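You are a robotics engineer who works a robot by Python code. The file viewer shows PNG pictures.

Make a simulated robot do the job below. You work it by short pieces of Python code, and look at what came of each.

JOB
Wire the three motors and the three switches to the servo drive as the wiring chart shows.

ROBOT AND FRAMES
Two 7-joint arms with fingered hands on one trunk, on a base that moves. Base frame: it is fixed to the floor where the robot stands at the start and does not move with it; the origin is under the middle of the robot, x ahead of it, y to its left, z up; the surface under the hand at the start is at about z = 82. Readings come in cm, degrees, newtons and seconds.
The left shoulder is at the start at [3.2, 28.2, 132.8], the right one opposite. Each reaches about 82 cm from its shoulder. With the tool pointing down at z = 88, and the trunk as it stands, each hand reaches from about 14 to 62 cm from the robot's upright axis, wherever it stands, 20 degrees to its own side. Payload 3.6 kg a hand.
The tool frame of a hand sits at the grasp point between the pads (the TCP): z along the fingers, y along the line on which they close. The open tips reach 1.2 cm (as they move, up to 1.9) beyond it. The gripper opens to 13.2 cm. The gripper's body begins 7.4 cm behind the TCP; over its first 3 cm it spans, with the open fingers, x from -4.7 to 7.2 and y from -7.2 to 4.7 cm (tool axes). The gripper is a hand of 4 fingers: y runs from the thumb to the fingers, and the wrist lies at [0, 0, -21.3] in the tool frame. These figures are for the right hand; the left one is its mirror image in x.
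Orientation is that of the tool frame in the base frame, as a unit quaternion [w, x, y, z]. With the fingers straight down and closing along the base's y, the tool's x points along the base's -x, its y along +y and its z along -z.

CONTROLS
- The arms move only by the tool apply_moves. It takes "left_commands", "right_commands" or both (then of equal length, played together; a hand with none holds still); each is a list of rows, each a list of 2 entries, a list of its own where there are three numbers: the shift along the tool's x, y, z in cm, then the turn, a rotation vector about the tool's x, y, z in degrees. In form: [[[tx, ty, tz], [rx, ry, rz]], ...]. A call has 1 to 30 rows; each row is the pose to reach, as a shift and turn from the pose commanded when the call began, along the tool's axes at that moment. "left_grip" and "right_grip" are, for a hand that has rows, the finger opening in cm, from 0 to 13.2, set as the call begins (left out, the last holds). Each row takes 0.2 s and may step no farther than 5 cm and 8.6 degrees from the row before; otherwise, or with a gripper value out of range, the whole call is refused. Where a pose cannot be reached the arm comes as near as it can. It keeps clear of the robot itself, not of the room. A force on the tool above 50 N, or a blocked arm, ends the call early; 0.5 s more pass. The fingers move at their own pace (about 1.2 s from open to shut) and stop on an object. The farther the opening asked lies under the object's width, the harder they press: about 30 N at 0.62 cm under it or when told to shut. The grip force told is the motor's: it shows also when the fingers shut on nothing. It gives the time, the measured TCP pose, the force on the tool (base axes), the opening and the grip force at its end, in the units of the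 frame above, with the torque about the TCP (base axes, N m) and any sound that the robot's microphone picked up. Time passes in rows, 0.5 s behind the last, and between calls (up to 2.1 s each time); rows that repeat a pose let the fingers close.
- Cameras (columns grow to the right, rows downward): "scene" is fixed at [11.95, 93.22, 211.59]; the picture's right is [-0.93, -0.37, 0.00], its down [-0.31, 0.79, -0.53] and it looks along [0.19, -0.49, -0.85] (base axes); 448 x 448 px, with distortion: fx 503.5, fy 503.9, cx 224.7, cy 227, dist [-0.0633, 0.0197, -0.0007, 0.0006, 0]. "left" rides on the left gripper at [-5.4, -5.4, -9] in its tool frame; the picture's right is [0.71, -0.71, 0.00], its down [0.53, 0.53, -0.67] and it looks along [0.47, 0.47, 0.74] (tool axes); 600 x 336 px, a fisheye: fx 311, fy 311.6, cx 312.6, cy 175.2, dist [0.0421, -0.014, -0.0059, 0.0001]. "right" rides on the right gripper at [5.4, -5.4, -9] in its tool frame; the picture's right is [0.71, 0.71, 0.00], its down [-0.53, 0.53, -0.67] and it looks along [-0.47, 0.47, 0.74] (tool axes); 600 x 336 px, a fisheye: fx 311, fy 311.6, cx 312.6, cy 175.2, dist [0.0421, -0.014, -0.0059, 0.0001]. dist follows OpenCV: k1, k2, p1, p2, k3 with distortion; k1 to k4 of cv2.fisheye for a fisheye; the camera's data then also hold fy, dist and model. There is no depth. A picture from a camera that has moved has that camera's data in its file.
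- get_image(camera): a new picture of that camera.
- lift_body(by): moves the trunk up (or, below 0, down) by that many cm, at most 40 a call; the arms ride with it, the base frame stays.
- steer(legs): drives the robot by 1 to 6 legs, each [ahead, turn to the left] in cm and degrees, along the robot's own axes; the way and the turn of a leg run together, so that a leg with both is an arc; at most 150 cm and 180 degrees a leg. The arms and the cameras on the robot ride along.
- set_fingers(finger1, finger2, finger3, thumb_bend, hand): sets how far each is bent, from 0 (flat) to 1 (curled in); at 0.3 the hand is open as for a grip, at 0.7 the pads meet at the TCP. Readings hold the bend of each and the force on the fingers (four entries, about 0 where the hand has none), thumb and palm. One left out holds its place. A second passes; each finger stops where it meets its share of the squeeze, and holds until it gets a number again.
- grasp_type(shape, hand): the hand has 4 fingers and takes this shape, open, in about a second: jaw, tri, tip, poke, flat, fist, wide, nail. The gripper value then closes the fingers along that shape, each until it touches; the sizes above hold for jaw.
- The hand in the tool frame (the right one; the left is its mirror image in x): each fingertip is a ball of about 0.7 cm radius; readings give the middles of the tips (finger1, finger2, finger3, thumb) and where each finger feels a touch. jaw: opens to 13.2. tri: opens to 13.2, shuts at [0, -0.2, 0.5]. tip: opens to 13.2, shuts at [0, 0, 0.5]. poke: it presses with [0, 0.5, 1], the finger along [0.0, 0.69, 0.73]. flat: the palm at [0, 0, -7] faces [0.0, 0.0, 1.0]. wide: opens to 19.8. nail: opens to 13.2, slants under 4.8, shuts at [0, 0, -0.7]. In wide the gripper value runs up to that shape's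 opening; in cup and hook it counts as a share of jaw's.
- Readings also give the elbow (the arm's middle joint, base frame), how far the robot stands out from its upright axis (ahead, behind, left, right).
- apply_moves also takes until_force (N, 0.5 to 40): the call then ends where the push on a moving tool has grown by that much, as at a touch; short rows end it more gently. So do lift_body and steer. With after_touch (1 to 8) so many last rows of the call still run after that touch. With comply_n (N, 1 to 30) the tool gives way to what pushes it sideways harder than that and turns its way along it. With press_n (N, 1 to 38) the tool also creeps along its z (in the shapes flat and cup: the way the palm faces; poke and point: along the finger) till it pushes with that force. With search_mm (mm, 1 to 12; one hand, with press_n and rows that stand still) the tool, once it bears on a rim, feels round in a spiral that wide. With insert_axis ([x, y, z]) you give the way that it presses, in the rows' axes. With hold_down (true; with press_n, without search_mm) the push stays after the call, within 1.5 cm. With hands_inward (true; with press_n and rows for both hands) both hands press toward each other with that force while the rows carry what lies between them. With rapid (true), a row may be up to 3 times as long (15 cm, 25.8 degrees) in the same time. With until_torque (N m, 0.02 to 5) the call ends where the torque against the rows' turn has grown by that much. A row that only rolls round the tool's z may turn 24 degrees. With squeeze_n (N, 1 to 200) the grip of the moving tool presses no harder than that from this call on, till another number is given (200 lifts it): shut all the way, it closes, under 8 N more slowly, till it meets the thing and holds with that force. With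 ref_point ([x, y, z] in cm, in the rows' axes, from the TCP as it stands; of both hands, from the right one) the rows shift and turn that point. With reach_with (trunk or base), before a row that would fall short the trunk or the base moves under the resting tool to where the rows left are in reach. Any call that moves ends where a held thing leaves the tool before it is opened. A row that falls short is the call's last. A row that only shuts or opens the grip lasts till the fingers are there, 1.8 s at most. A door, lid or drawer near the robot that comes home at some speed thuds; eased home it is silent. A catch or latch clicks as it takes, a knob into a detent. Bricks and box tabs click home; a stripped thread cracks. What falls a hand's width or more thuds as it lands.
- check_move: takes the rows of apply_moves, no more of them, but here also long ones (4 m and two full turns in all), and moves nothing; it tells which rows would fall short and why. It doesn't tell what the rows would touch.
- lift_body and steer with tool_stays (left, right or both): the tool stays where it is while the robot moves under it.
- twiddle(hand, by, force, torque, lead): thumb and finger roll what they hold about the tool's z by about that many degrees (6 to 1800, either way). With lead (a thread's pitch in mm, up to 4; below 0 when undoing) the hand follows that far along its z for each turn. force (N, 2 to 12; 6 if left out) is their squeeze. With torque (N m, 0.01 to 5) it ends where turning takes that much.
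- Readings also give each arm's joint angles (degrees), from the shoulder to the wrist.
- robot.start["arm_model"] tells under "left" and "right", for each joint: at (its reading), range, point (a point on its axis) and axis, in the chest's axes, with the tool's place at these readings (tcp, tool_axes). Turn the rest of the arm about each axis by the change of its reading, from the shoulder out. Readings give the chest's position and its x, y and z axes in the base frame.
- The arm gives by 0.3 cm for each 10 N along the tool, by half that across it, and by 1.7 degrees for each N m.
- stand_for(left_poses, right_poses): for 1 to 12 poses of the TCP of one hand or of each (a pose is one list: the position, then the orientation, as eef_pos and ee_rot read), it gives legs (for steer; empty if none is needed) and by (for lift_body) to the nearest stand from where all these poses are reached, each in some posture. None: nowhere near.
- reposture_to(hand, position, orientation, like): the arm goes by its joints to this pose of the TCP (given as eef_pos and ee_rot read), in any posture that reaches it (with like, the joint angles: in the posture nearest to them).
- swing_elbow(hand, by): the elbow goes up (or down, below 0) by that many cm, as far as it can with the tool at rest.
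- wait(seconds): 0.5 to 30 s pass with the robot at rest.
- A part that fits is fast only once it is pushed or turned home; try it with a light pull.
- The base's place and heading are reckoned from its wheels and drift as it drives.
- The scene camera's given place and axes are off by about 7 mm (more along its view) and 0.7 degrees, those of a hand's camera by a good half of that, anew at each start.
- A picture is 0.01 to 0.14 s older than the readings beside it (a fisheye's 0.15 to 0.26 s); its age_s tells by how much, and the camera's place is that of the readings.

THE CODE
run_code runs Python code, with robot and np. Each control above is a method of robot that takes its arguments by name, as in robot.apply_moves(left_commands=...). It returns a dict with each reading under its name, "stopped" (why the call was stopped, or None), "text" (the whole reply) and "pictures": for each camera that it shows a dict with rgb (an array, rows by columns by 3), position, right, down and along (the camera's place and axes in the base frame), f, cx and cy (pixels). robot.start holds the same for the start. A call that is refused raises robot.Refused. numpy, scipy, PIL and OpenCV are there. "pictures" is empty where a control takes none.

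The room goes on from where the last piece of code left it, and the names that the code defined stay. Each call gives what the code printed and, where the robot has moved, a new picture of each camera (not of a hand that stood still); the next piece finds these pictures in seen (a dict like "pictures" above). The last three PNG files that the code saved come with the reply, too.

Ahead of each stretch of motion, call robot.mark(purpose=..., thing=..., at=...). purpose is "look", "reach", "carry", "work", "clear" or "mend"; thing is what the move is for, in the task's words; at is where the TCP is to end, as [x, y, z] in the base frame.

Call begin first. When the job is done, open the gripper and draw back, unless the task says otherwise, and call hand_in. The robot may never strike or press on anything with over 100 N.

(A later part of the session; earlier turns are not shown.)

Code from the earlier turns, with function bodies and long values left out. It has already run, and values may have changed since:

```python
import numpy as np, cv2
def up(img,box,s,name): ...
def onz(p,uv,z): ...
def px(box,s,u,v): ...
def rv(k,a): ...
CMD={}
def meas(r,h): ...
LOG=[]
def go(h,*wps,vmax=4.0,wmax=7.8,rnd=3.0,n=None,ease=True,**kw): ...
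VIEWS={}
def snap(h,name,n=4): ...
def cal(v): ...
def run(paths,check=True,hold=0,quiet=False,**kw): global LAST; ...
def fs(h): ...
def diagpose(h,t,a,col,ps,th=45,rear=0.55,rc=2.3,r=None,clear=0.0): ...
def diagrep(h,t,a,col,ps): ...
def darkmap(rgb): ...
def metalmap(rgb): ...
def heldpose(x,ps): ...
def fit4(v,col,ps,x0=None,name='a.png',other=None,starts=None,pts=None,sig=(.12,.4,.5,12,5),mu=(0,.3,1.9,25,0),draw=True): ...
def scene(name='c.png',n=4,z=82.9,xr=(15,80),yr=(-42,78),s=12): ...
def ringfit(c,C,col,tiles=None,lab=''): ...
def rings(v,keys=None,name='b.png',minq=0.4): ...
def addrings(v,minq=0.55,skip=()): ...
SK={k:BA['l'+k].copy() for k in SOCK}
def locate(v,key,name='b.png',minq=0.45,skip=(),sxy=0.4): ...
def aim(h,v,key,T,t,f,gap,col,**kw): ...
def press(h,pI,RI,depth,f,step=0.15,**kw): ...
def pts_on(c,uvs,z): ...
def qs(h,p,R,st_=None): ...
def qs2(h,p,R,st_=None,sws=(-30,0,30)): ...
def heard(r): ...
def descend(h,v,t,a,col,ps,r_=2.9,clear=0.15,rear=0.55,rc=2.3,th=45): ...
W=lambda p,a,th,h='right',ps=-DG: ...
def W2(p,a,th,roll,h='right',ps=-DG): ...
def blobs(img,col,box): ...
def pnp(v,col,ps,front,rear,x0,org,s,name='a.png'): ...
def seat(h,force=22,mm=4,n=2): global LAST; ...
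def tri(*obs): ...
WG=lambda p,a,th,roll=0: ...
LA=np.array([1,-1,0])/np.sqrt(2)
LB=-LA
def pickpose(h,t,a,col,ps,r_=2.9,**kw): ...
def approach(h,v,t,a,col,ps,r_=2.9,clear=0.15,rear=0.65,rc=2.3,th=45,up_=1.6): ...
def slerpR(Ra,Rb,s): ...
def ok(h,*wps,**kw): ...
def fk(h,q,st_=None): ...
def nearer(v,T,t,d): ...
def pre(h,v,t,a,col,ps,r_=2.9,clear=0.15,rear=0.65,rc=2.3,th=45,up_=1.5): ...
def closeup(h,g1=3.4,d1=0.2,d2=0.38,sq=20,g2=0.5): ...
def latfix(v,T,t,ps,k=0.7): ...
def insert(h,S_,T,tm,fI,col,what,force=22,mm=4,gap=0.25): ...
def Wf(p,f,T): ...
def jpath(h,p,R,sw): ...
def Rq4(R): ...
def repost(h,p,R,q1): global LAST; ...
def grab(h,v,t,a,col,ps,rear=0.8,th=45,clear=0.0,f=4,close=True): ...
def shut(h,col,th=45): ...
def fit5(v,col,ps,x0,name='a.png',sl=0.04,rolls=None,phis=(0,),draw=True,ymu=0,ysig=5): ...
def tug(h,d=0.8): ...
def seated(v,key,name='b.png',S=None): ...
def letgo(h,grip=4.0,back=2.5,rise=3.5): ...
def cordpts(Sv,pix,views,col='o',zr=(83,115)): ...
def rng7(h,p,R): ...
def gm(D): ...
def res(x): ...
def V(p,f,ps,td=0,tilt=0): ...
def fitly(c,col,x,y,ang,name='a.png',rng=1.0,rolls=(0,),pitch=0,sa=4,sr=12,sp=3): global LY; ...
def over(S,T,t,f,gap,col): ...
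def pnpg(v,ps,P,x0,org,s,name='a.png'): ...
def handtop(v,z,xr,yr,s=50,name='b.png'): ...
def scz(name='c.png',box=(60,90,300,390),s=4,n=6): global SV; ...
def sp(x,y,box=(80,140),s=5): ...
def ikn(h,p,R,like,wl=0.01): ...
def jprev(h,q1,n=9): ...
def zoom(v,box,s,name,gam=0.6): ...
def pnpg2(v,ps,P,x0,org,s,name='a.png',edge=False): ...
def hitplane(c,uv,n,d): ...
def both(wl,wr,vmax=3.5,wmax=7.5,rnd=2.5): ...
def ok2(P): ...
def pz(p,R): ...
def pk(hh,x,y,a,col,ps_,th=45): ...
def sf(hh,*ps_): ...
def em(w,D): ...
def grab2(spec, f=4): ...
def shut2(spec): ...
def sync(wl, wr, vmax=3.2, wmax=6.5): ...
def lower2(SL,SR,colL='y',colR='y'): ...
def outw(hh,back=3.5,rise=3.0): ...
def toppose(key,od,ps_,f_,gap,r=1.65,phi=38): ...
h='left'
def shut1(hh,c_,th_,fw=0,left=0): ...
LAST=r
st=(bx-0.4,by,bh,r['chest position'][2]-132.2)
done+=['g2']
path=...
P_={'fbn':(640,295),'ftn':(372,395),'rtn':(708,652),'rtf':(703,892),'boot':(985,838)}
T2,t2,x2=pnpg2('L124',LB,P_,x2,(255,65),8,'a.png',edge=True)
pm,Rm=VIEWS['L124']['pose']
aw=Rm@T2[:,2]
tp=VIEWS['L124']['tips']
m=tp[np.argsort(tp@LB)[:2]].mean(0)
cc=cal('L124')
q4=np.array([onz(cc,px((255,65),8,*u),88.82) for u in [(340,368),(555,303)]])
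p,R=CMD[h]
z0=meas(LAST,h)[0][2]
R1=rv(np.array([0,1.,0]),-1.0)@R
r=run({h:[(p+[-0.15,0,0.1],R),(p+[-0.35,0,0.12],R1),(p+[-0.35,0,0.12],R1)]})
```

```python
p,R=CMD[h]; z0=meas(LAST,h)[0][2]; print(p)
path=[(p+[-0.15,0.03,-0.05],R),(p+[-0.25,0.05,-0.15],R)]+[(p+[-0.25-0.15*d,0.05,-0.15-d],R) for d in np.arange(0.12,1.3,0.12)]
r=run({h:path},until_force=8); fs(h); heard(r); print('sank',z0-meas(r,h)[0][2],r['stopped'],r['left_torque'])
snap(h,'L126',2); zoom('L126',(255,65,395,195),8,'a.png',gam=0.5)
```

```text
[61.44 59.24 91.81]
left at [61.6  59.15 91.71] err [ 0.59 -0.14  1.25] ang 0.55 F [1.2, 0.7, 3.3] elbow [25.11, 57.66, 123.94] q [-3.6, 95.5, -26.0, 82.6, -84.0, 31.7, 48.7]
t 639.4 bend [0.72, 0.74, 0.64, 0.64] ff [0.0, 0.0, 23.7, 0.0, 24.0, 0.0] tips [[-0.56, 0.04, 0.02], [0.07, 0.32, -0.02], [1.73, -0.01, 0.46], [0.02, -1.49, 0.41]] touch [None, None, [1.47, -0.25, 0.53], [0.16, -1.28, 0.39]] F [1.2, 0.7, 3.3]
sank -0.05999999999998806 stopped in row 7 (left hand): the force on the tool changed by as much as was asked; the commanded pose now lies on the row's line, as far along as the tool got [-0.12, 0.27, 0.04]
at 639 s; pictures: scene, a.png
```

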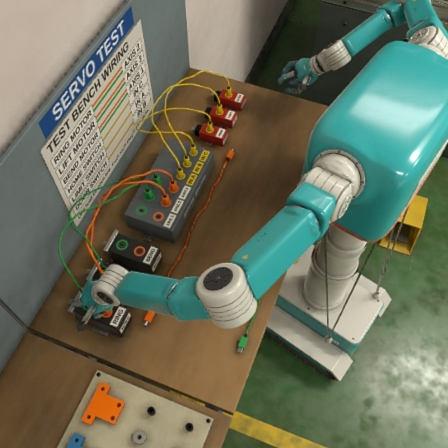

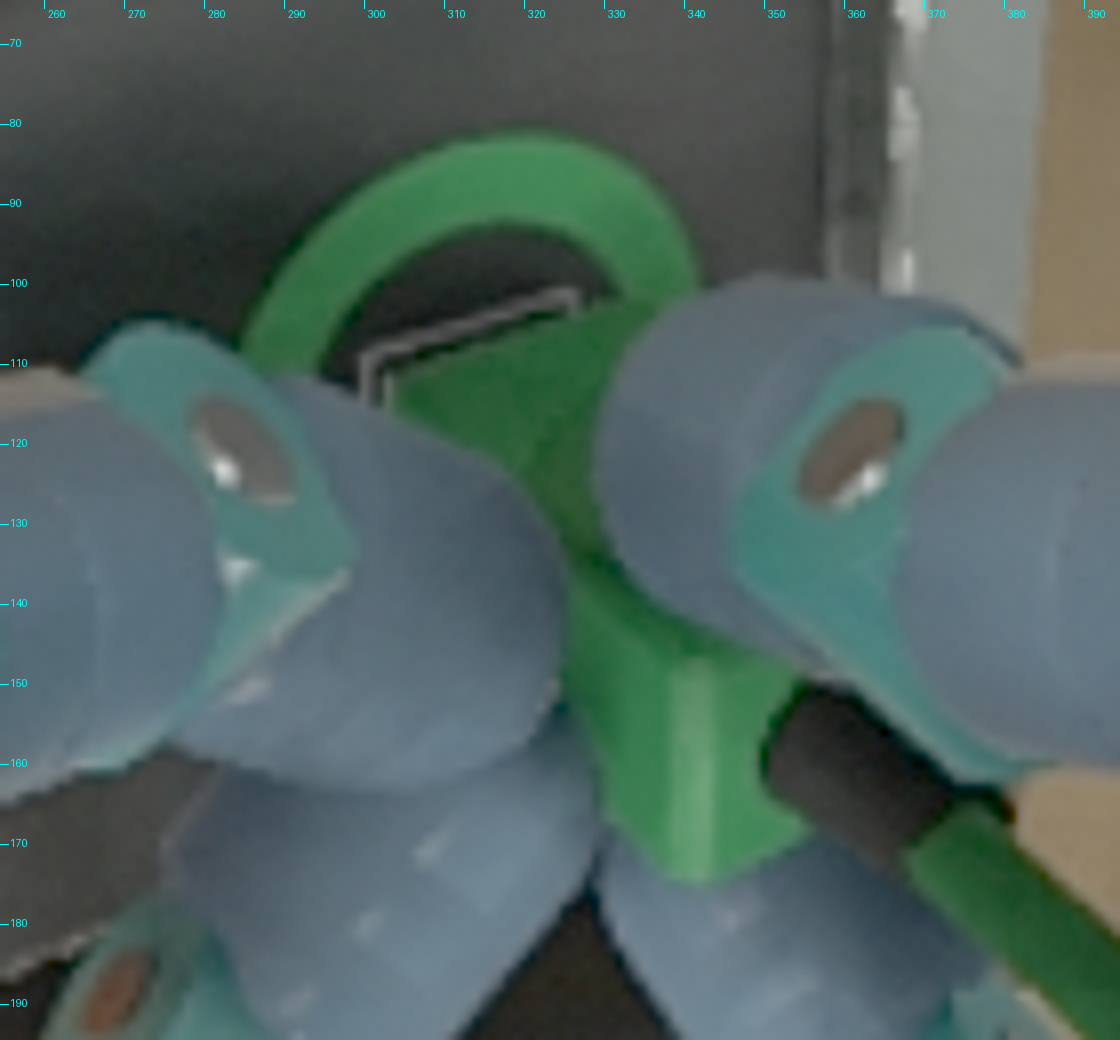

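```python
def presscl(h,f0=(1.0,1.2),fmax=32,step=0.4,n=8,ff=(-0.15,0)):
    global LAST
    for i in range(n):
        F=np.array(LAST[h+'_contact_force']); p,R=CMD[h]
        d=np.array([np.clip(0.035*(F[0]-f0[0]),-.3,.3)+ff[0]*step/0.4,np.clip(0.025*(F[1]-f0[1]),-.3,.3)+ff[1]*step/0.4,-step])
        r=robot.apply_moves(**{h+'_commands':[[(R.T@d*k).tolist(),[0,0,0]] for k in (0.6,1.0)]}); LAST=r; LOG.append(r['text']); CMD[h]=(p+d,R)
        pm,Rm=meas(r,h); snd='heard' in r['text']; print(pm,'F',r[h+'_contact_force'],'tq',r[h+'_torque'],'tilt %.1f'%np.degrees(np.arccos(-Rm[2,2])),r['stopped']); heard(r)
        if snd or r[h+'_contact_force'][2]>fmax-5 or r['stopped']: break
    return r
robot.mark(purpose='work',thing='green plug into the RING motor',at=(CMD[h][0]-[0,0,0.6]).round(1).tolist())
c0=CMD[h][0].copy(); r=presscl(h); fs(h)
snap(h,'L127',2); zoom('L127',(255,65,395,195),8,'a.png',gam=0.5)
```

```text
[61.5  59.21 91.82] F [2.5, 0.1, 8.9] tq [-0.17, 0.17, -0.03] tilt 29.7 None
[61.49 59.17 91.77] F [2.1, 1.9, 14.0] tq [-0.19, 0.15, -0.09] tilt 29.9 None
[61.36 59.27 91.64] F [1.6, 2.1, 18.3] tq [-0.18, 0.15, -0.02] tilt 30.3 None
[61.33 59.25 91.5 ] F [1.3, 1.5, 22.9] tq [-0.2, 0.12, -0.09] tilt 30.5 None
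[61.29 59.17 91.52] F [3.1, 1.7, 25.8] tq [-0.2, 0.07, -0.03] tilt 31.0 None
[61.35 59.23 90.96] F [3.0, 1.7, 27.9] tq [-0.18, 0.05, 0.0] tilt 31.1 None
HEARD heard: snap
t 643.4 bend [0.72, 0.74, 0.64, 0.64] ff [0.1, 0.0, 22.8, 0.0, 26.4, 0.0] tips [[-0.63, -0.03, -0.01], [0.07, 0.32, -0.02], [1.66, 0.04, 0.3], [0.02, -1.49, 0.41]] touch [None, None, [1.5, -0.31, 0.68], [0.17, -1.26, 0.36]] F [3.0, 1.7, 27.9]
at 644 s; pictures: scene, left, a.png
```

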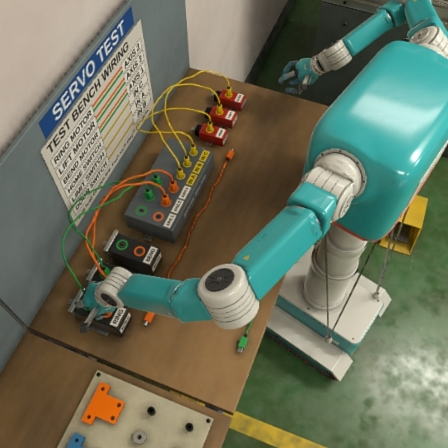

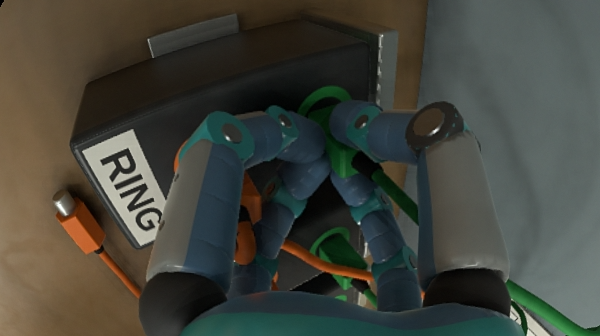

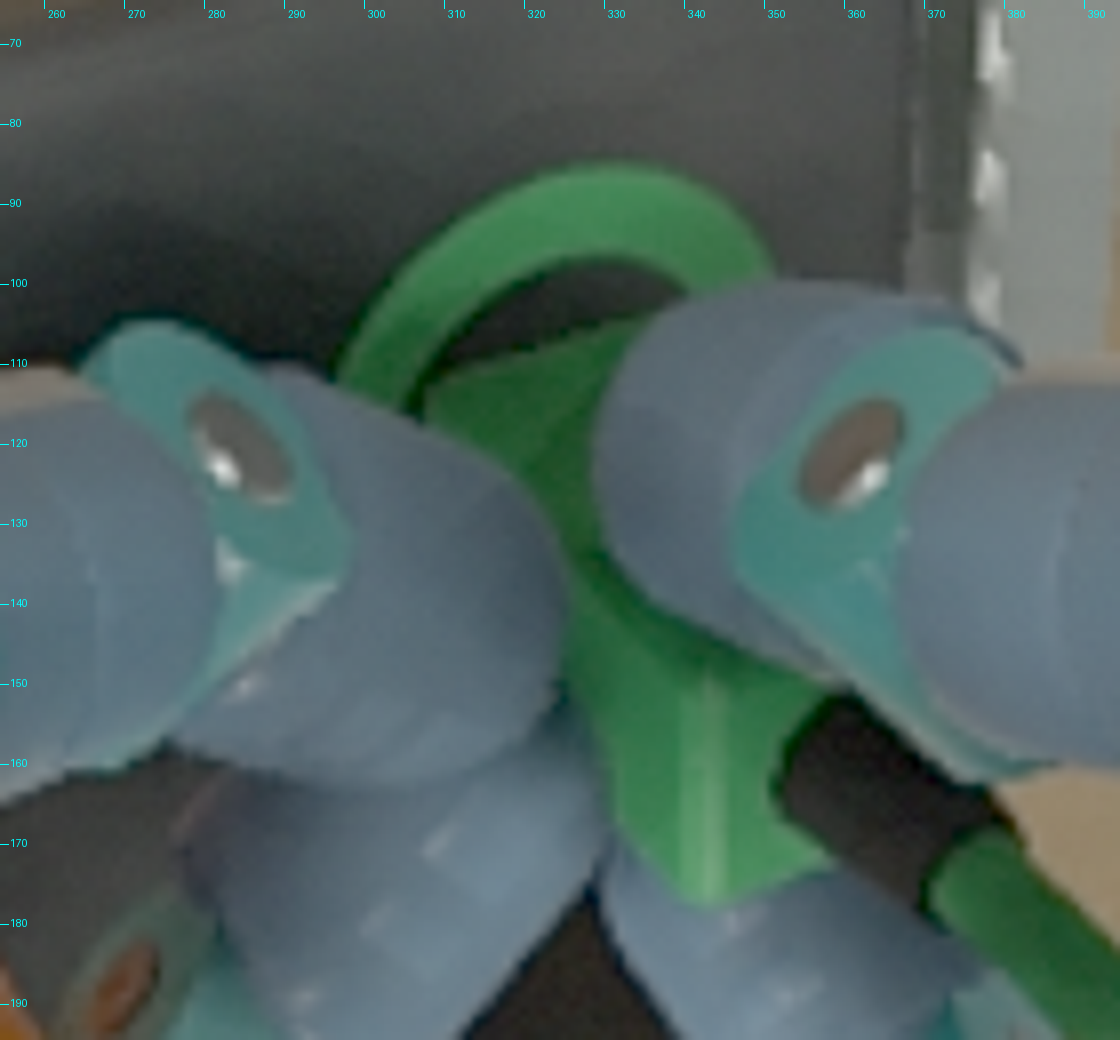

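```python
done+=['gR']; p,R=CMD[h]
robot.mark(purpose='clear',thing='green plug in the RING motor',at=[56,62,97])
back=np.array([0.6*(c0[0]-p[0]),0,1.35])
r=run({h:[(p+0.6*back,R),(p+back,R)]},quiet=True); fs(h); CMD[h]=meas(r,h); p,R=CMD[h]
r=run({h:[(p+[0,0,0.25],R),(p+[0,0,0.55],R)]},left_grip=3.3,quiet=True); fs(h); CMD[h]=meas(r,h); p,R=CMD[h]
w=[(p+[-0.1,0.1,1.4],R),(p+[-0.8,1.0,4.3],R),(p+[-3,3.2,5.3],R),(np.array([55,62,96.0]),R)]
r=go(h,*w,vmax=2.2,rnd=1.0); fs(h); snap(h,'L128'); up(VIEWS['L128']['rgb'],(0,0,600,336),2.2,'a.png'); scz(box=(40,120,300,400),s=3)
```

```text
t 644.4 bend [0.72, 0.74, 0.64, 0.64] ff [0.0, 0.0, 24.8, 0.1, 26.7, 0.1] tips [[-0.63, -0.03, -0.01], [0.07, 0.32, -0.02], [1.7, -0.01, 0.51], [0.02, -1.49, 0.41]] touch [None, None, [1.45, -0.28, 0.74], [0.15, -1.3, 0.42]] F [1.1, 0.5, 10.5]
t 645.3 bend [0.61, 0.6, 0.6, 0.59] ff [0.0, 0.0, 0.0, 0.1, 0.0, 0.0] tips [[-2.21, -0.01, 0.47], [0.01, 2.26, 0.58], [2.39, 0.02, 0.53], [0.01, -2.53, 0.52]] touch None F [1.8, 1.7, 3.5]
left at [54.95 61.95 96.01] err [-0.05 -0.05  0.01] ang 0.14 F [-0.3, -0.3, 0.7] elbow [25.32, 54.51, 134.93] q [-11.8, 118.9, -42.8, 93.4, -22.4, 12.8, 4.8]
t 647.6 bend [0.61, 0.6, 0.6, 0.6] ff [0.0, 0.0, 0.0, 0.0, 0.0, 0.1] tips [[-2.26, 0.01, 0.49], [0.01, 2.26, 0.58], [2.23, 0.02, 0.47], [-0.06, -2.29, 0.48]] touch None F [-0.3, -0.3, 0.7]
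at 648 s; pictures: scene, left, a.png, c.png
```

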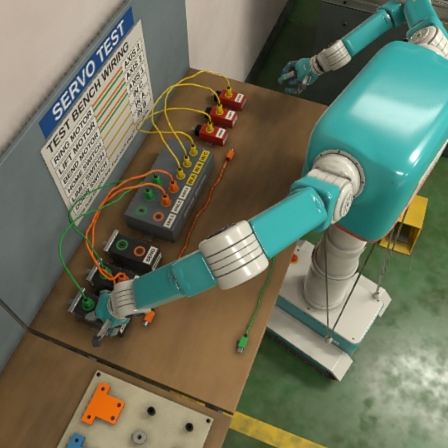

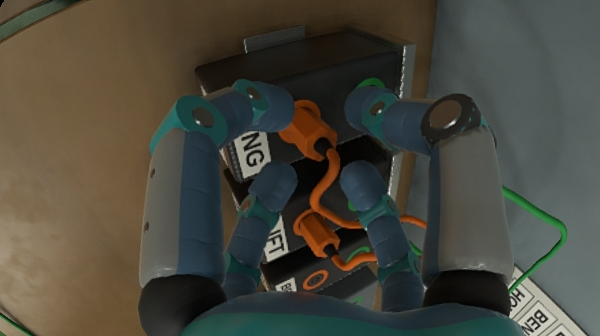

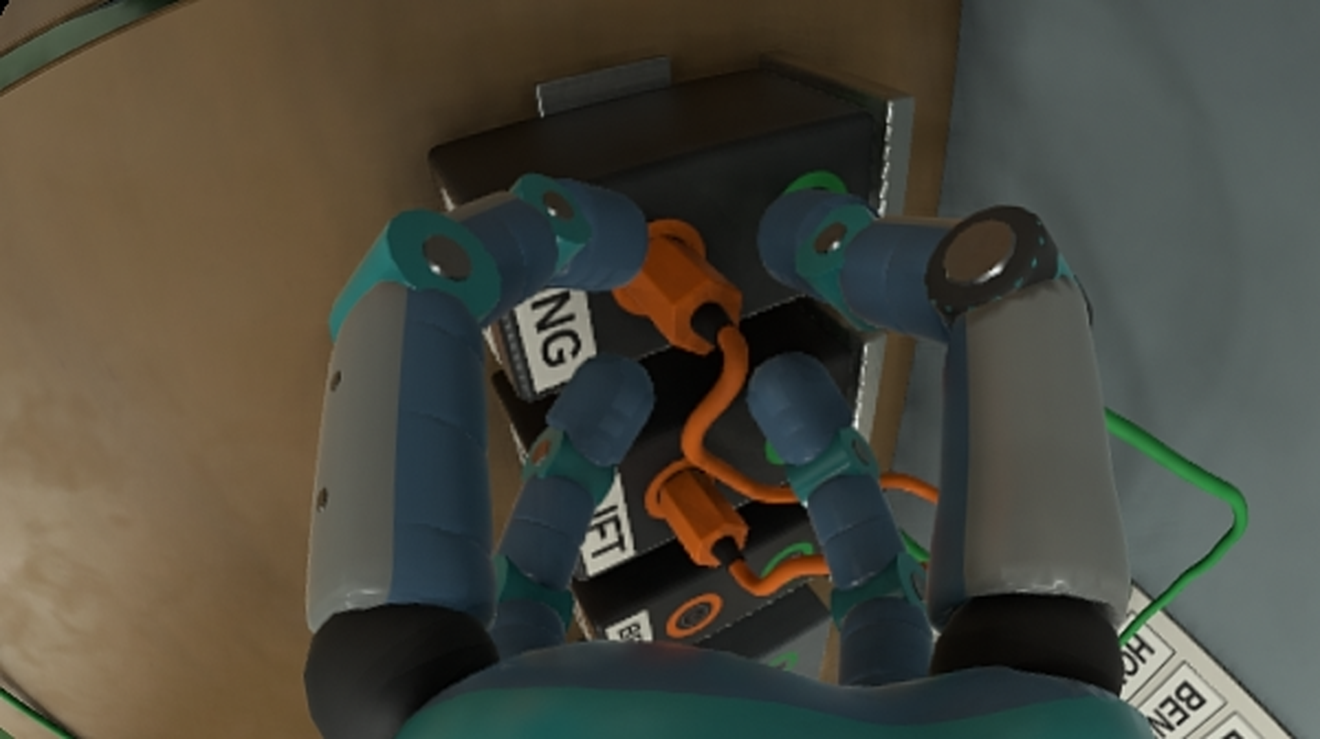

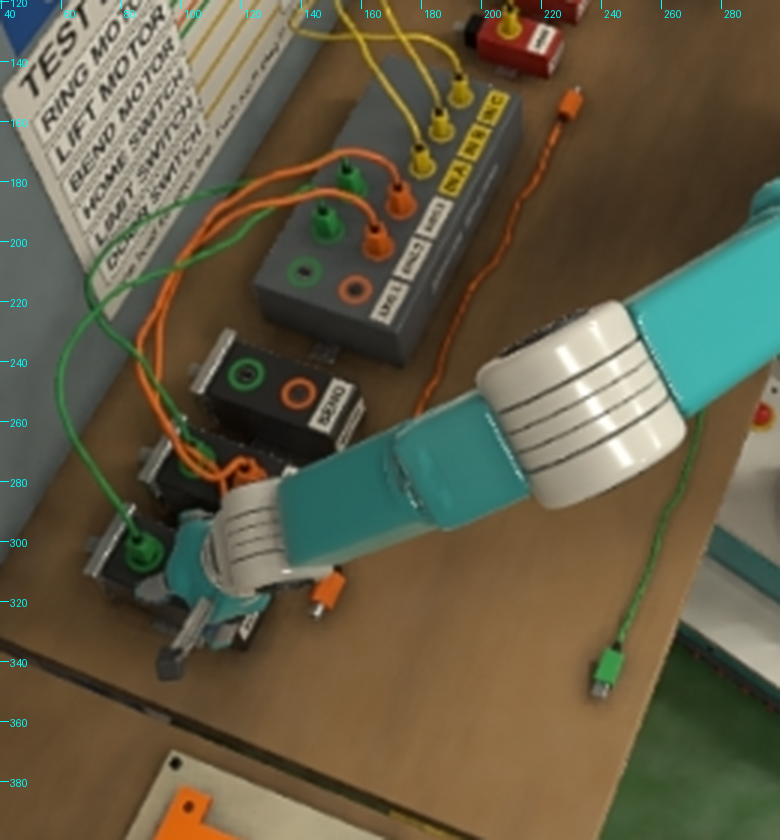

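```python
zoom('L128',(265,85,355,175),10,'a.png',gam=0.6); zoom('L128',(280,195,360,275),10,'b.png',gam=0.6); zoom('L120',(130,100,220,190),10,'c.png',gam=0.6)
```

```text
at 648 s; pictures: a.png, b.png, c.png
```

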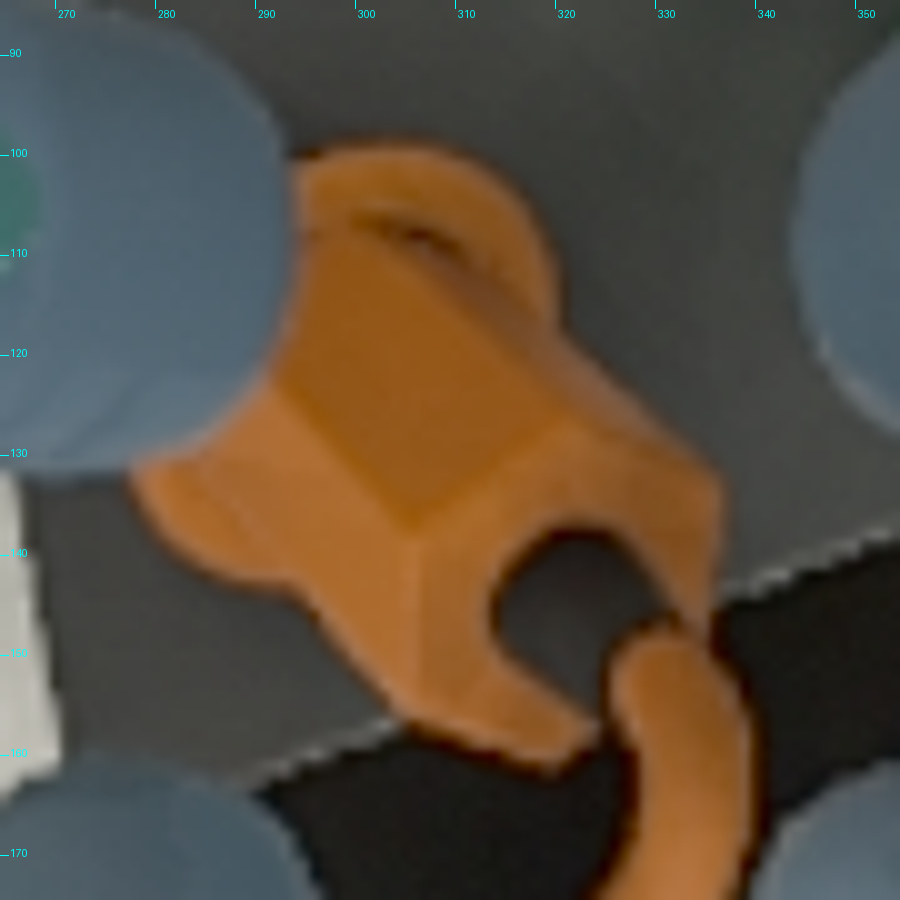

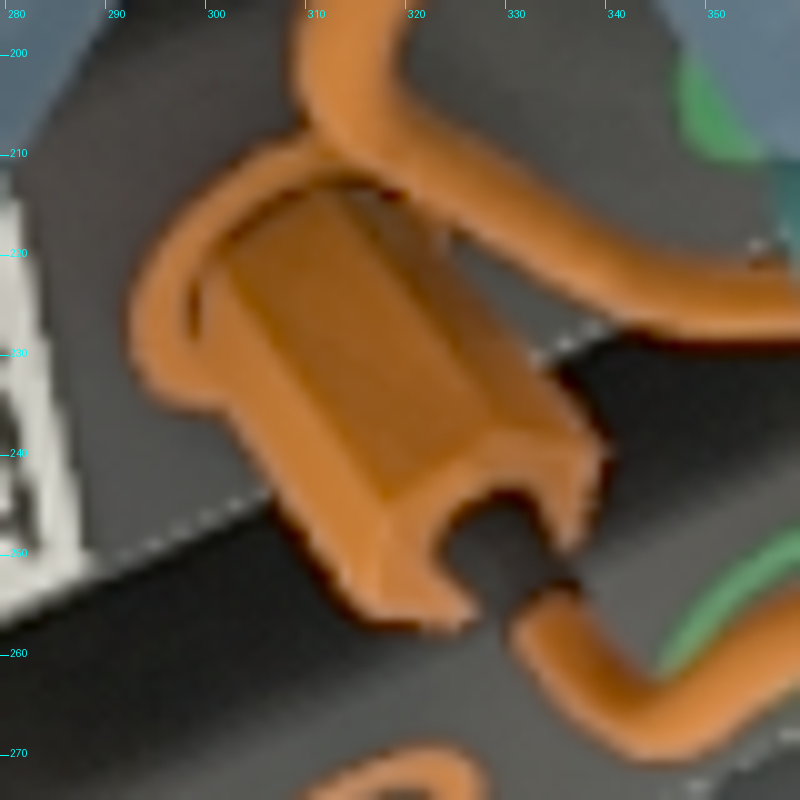

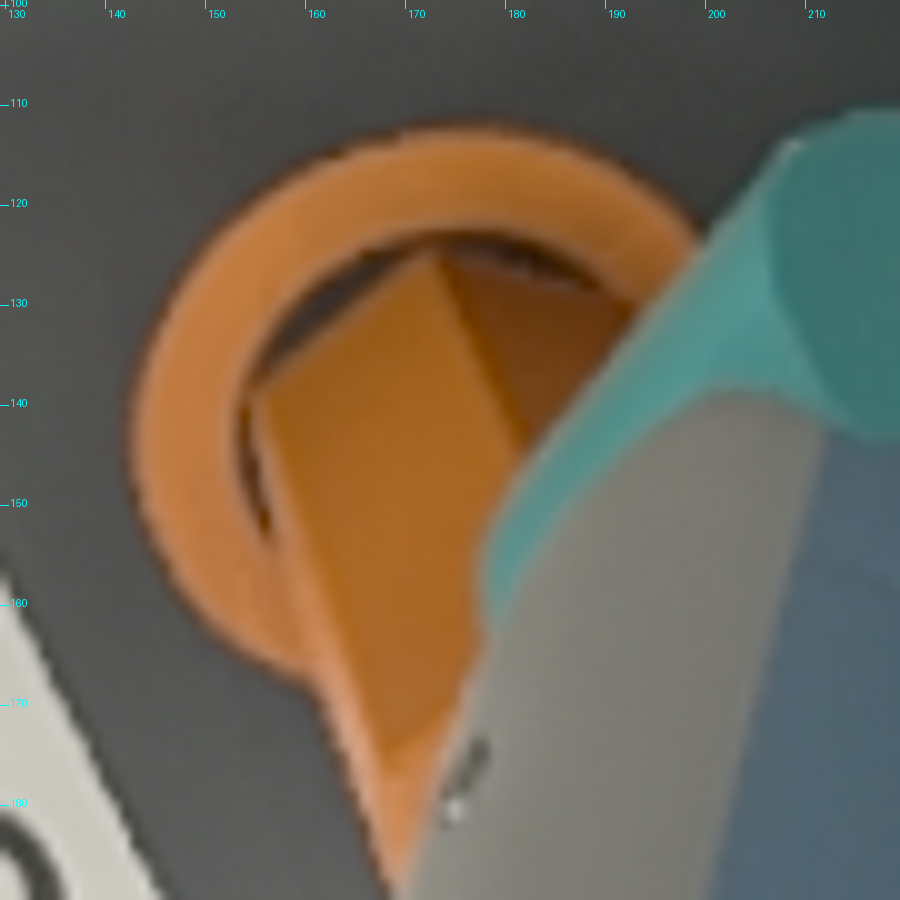

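```python
SV=scene('c.png'); tG,aG=fitly(SV,'g',22.9,52.2,90,'a.png'); tG=tG+[-0.2,-0.4,0]
tcL,RL=diagpose('left',tG,aG,'g',LA,r=2.75,clear=0.1,rc=2.1,rear=0.8); hovL=tcL-4.5*RL[:,2]+[0,0,0.8]
print(hovL,rng7(h,hovL,RL),rng7(h,tcL,RL),st)
w=[V((45,60,98),20,LB,30,22),V((33,54,95),65,LB,70,28),(hovL,RL)]
print(ok(h,*w)); print(ok(h,*w,(tcL,RL)))
st0=st
for dz in (4,7,10):
    st=(st0[0],st0[1],st0[2],st0[3]+dz); T_,t_=heldpose([0,0.9,1.9,3.7,0,0],LA); Tb_,tb_=heldpose([0,0.9,1.9,3.7,0,0],LB)
    print(dz,rng7(h,hovL,RL),'|',rng7(h,tcL,RL),'| g1',rng7(h,*over(SK['g1'],T_,t_,-90,-1,'g')),'| gB',rng7(h,*over(SK['gB'],Tb_,tb_,90,-1,'g')),'| G1b',rng7(h,*pk(h,29,0,-125,'g',LB)))
st=st0
```

```text
plug centre [22.84 52.22] z 82.77 ang 90.9 roll 3 pitch 0 score 144
[22.68806857 48.53391032 88.57053391] d21 - d26 sw -40..80 j7 -49..65 (5.05, 0.91, -15.1, -9.989999999999995)
left hand would fall short: row 11, 12, 13, 14, 15, 16, 17 (row 11: joint 2, 4 at its end (1 is at the shoulder); short by 2.4 cm 
left hand would fall short: row 11, 12, 13, 14, 15, 16, 17 (row 11: joint 2, 4 at its end (1 is at the shoulder); short by 3.2 cm 
4 d25 - | d29 sw -40..80 j7 -44..66 | g1 d54 sw -40..30 j7 -53..-35 | gB d52 sw -30..60 j7 -17..8 | G1b d38 sw -40..60 j7 -158..-2
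7 d28 sw -40..80 j7 -34..78 | d32 sw -40..80 j7 -40..66 | g1 d55 sw -40..70 j7 -81..-40 | gB d53 sw -40..60 j7 -22..8 | G1b d41 sw -40..60 j7 -156..-10
10 d31 sw -40..80 j7 -30..78 | d35 sw -40..80 j7 -37..66 | g1 d56 sw -40..70 j7 -82..-45 | gB d55 sw -40..60 j7 -22..7 | G1b d43 sw -40..60 j7 -152..-17
at 648 s; pictures: scene, c.png, a.png
```

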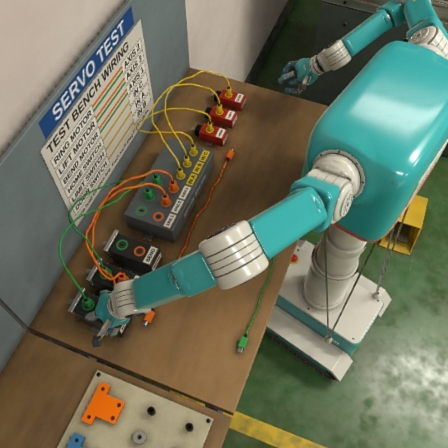

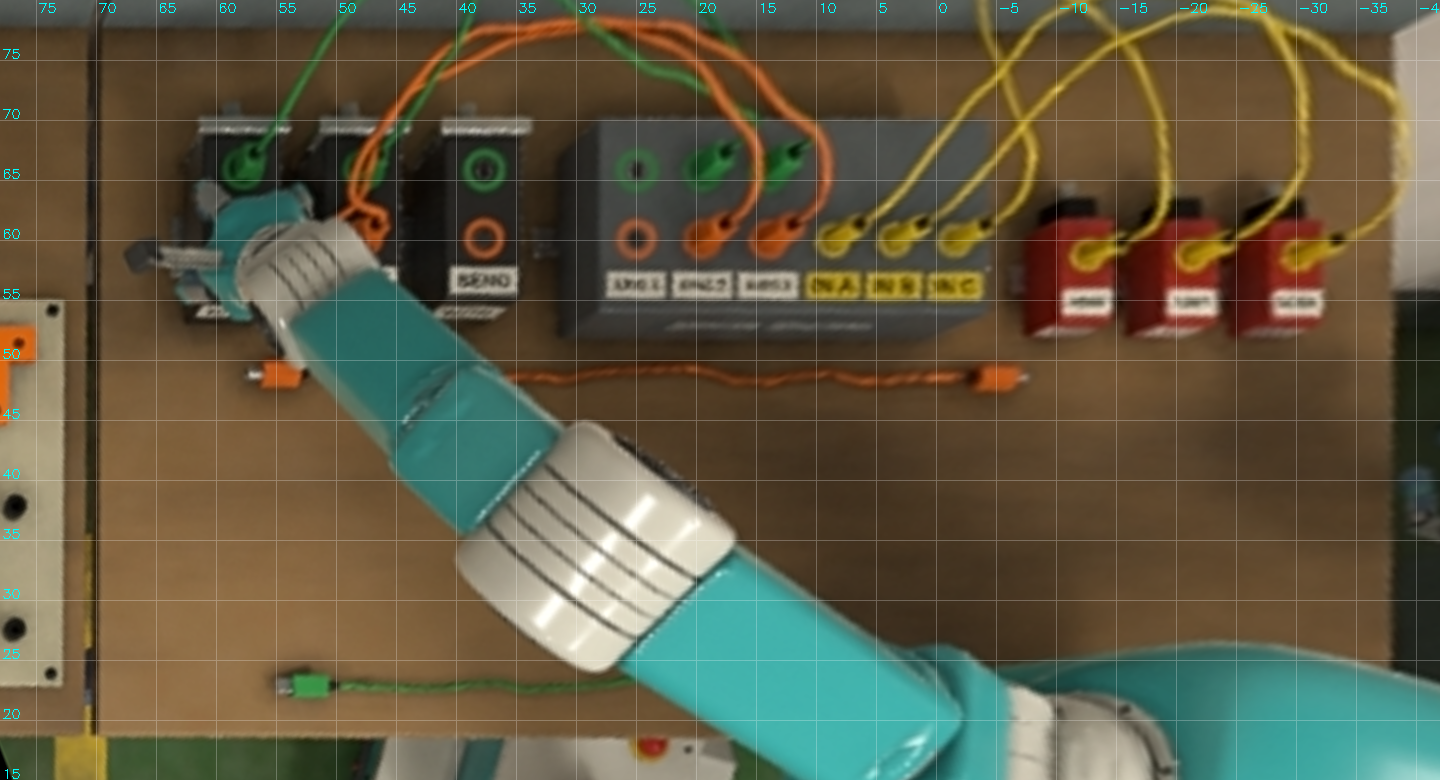

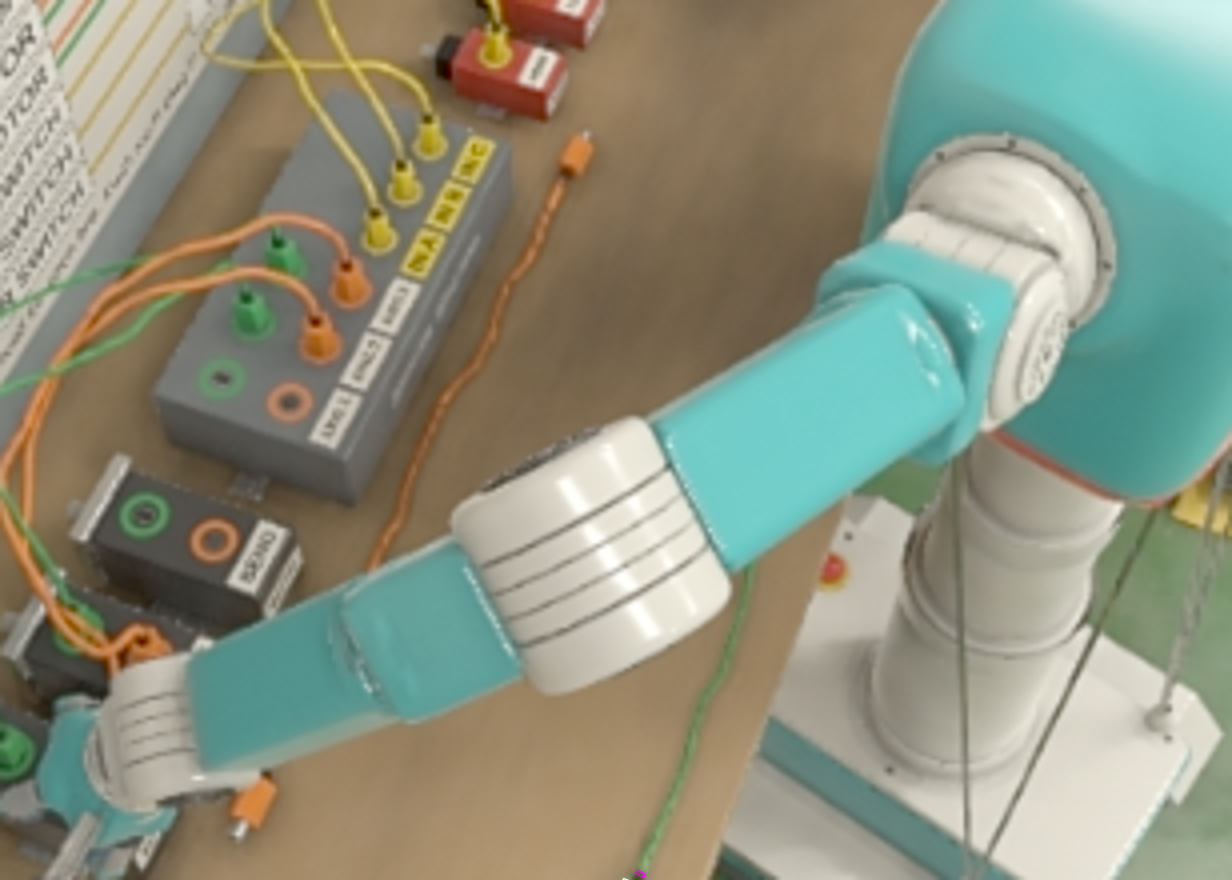

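```python
robot.mark(purpose='reach',thing='green lead for AXIS 1 and BEND',at=tcL.round(1).tolist())
r=robot.lift_body(by=6); LAST=r; print(r['stopped'],r['chest position'],r['t'])
for hh in ('left','right'): CMD[hh]=meas(r,hh); print(CMD[hh][0],r[hh+'_joint angles'])
st=(st0[0],st0[1],st0[2],r['chest position'][2]-132.2)
w=[V((42,60,98),30,LB,50,15),V((30,53,92),72,LB,82,34),(hovL,RL)]
print(ok(h,*w)); print(ok(h,*w,(tcL,RL)))
for x in w: print(rng7(h,*x))
```

```text
None [5.73, 1.16, 128.28] 648.9
[ 55.    62.03 101.87] [-13.3, 118.4, -41.2, 93.0, -24.6, 13.0, 6.7]
[ 40.3  -34.75  97.09] [15.7, 55.4, -36.6, 130.0, 24.4, -67.0, 91.3]
every row is in reach
every row is in reach
d38 sw -40..80 j7 -112..-72
d27 sw -40..60 j7 -66..26
d27 sw -40..80 j7 -35..78
at 649 s; pictures: scene, right, left
```

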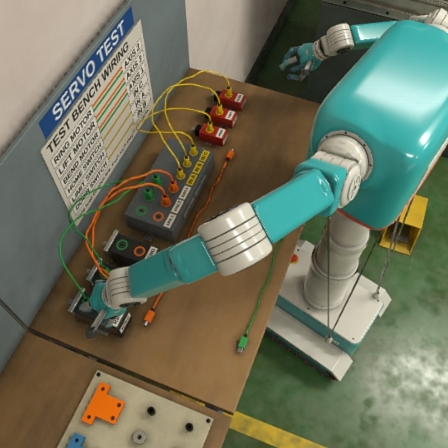

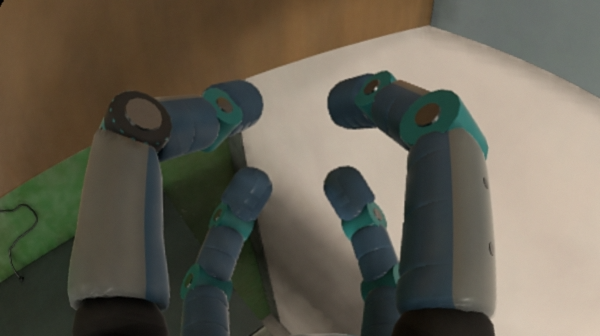

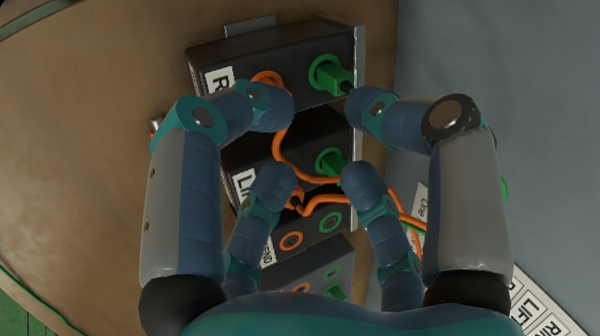

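```python
snap(h,'L129',3); zoom('L129',(290,40,380,190),6,'b.png',gam=0.6)
r=go(h,*w,vmax=3.6,left_grip=4.1,hold=1); snap(h,'L130'); tG,aG=fitly(cal('L130'),'g',22.7,51.9,91,'a.png')
```

```text
left at [22.6  48.38 88.38] err [-0.09 -0.15 -0.19] ang 0.16 F [0.2, 1.0, -0.4] elbow [10.82, 56.8, 116.06] q [-33.6, 64.2, -33.0, 137.8, 5.2, -111.2, 21.4]
plug centre [22.79 51.64] z 82.73 ang 88.9 roll -1 pitch -1 score 237
at 653 s; pictures: scene, left, b.png, a.png
```

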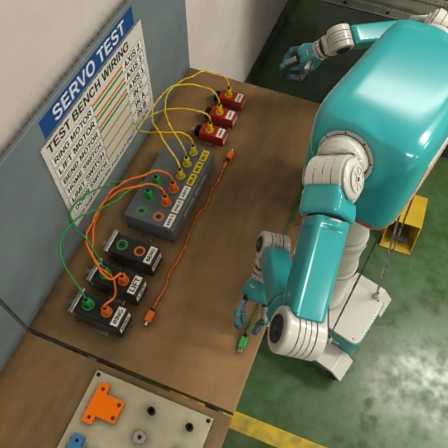

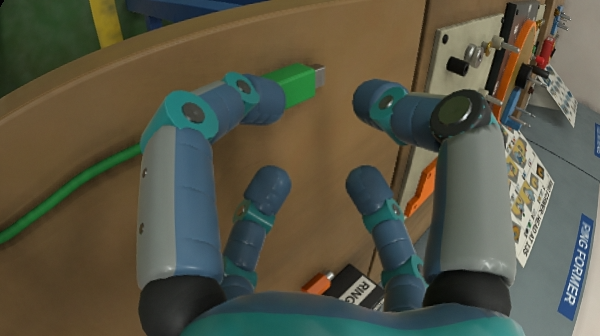

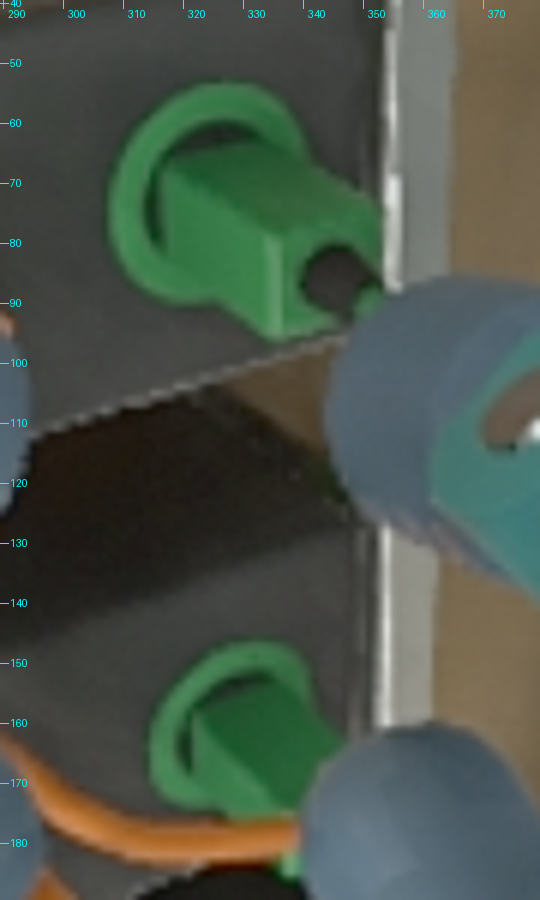

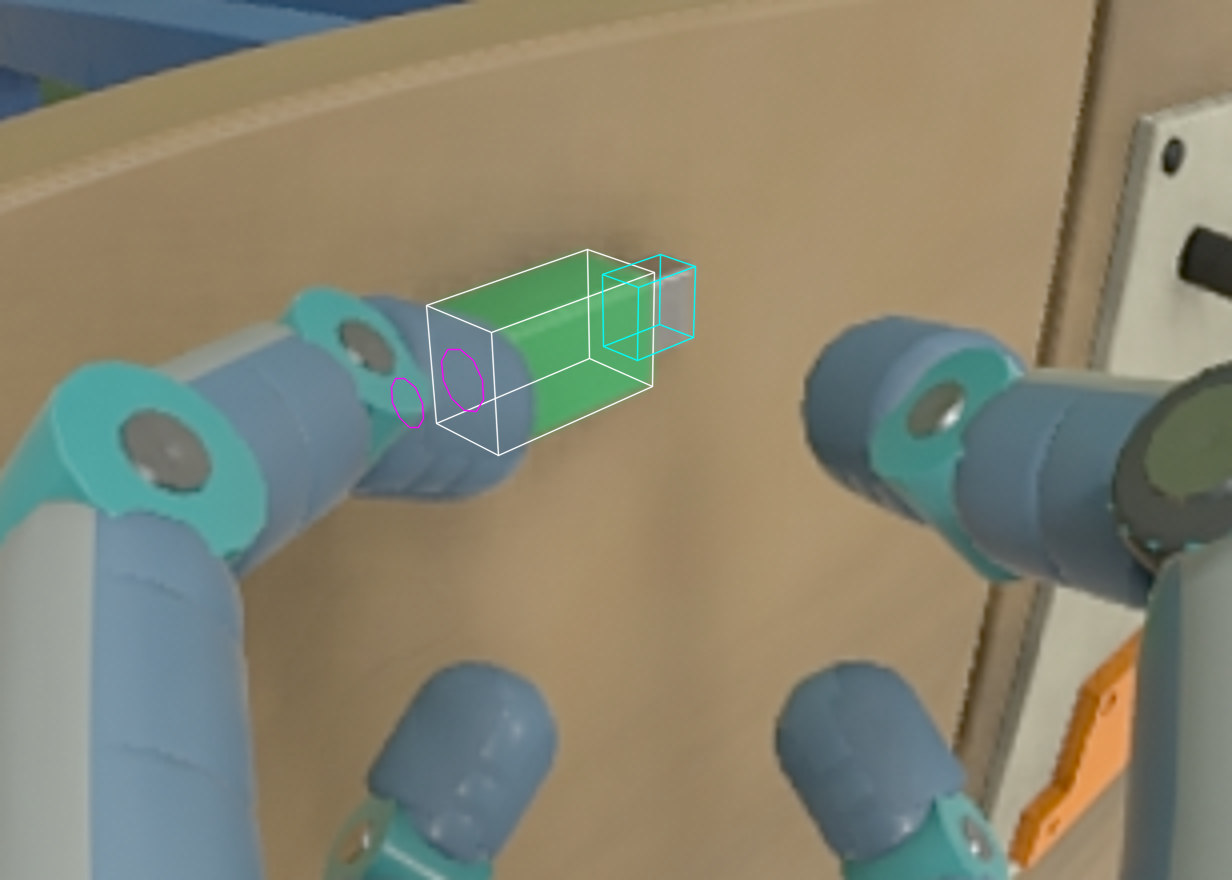

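```python
grab2({'left':('L130',tG,aG+0.5,'g',LA,45,np.zeros(3))})
```

```text
left tips z [82.79 82.81 85.41 85.47] F [-0.1, 1.1, 0.7] None
plug centre [23.03 51.77] z 82.75 ang 89.8 roll -2 pitch -0 score 421
rear tips from rear end 0.62, plug left of middle by -0.02, heading off 0.4
at 655 s; pictures: scene, left, a.png
```

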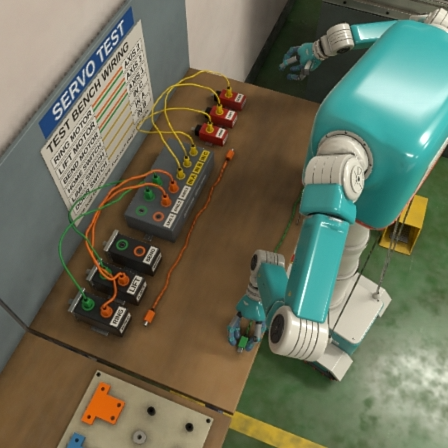

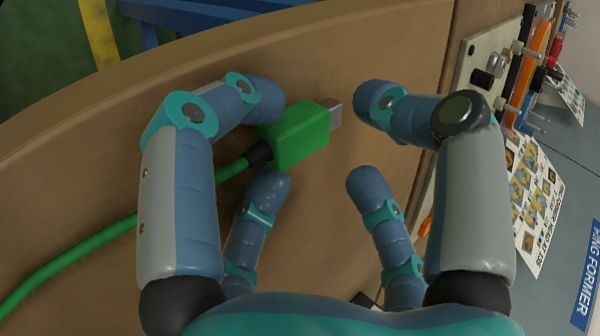

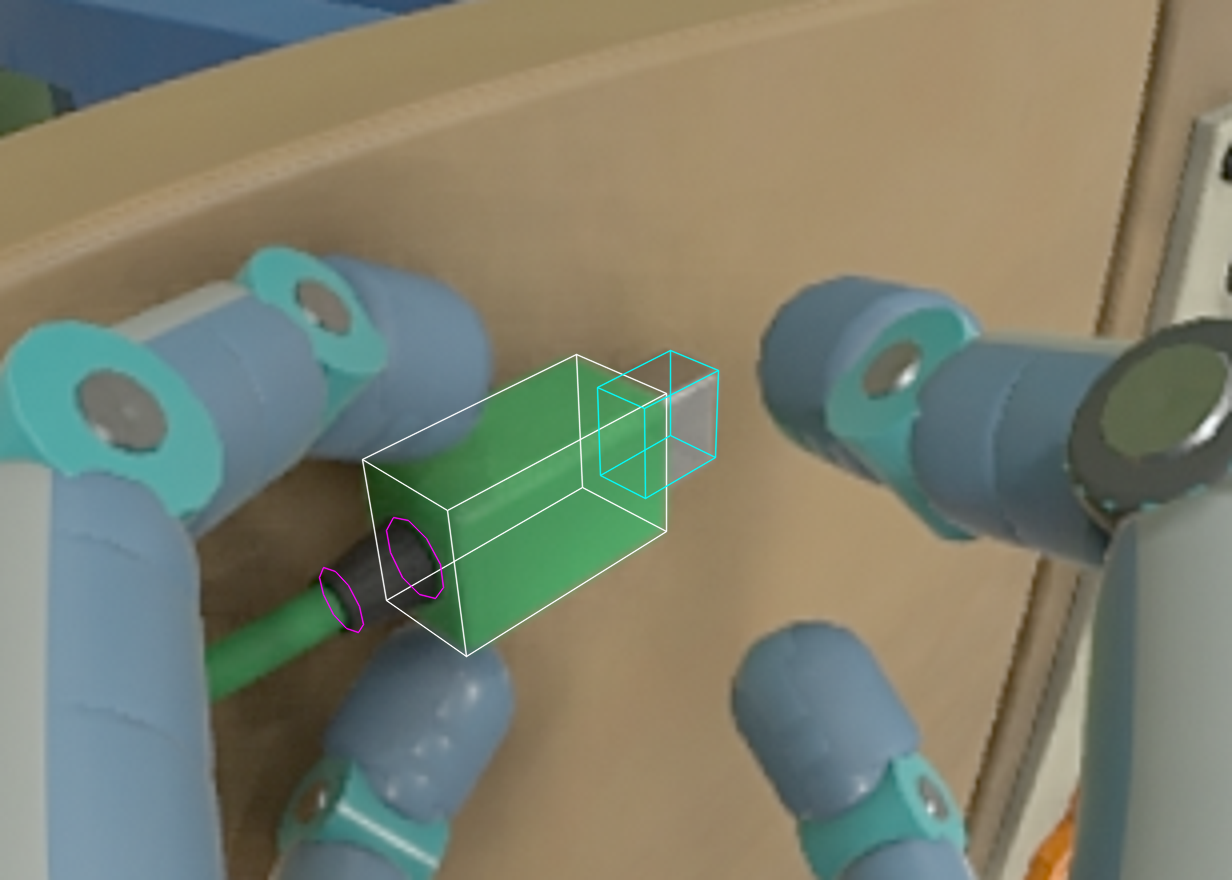

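```python
shut1(h,'g',45,0.15,0.0)
robot.mark(purpose='carry',thing='green lead to AXIS 1',at=[63.3,29.3,94])
p,R=CMD[h]
w=[(p+[0.8,0.3,3],R),V((34,54,93),-97,LA,85,32),V((46,53,99),-105,LA,75,12)]; print(ok(h,*w)); r=go(h,*w,vmax=2.8,wmax=6,rnd=2); fs(h)
snap(h,'L131',3); T,tt,xh=fit5('L131','g',LA,[0,0.9,1.8,3.8,0,-0.15],phis=(-8,0,8),rolls=(0,)); zoom('L131',(240,85,360,205),9,'b.png'); scz(box=(60,100,340,400),s=3)
```

```text
t 655.9 bend [0.61, 0.61, 0.61, 0.61] ff [0.4, 0.4, 0.2, 0.0, 0.0, 0.1] tips [[-2.27, 0.01, 0.49], [0.02, 2.18, 0.46], [2.18, 0.0, 0.45], [0.08, -2.22, 0.41]] touch [None, [-0.38, 2.33, 0.66], None, None] F [-0.4, 0.9, 1.0]
t 661.1 bend [0.63, 0.63, 0.74, 0.66] ff [24.6, 24.3, 0.1, 0.0, 0.1, 0.1] tips [[-1.75, 0.0, 0.48], [-0.08, 1.78, 0.55], [0.29, -0.02, -0.22], [0.04, -0.75, -0.04]] touch [[-1.61, 0.33, 0.7], [-0.29, 1.55, 0.67], None, None] F [-0.3, 0.8, 0.1]
every row is in reach
left at [46.17 52.97 98.93] err [ 0.17 -0.03 -0.07] ang 0.19 F [-0.5, -0.5, -0.8] elbow [20.75, 58.36, 133.27] q [-42.9, 97.7, 16.0, 111.9, 77.7, -65.8, -26.2]
t 665.3 bend [0.64, 0.63, 0.74, 0.66] ff [23.9, 23.9, 0.1, 0.0, 0.0, 0.0] tips [[-1.75, 0.0, 0.48], [-0.08, 1.78, 0.55], [0.29, -0.02, -0.22], [0.04, -0.75, -0.04]] touch [[-1.63, 0.32, 0.72], [-0.28, 1.55, 0.73], None, None] F [-0.5, -0.5, -0.8]
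held: phi 41.5 yaw 3.1 roll 3 score 138 pinch lat 0.01 norm 0.00 behind front 2.19 tip [ 0.81 -0.56  3.05]
at 672 s; pictures: scene, left, a.png, b.png, c.png
```

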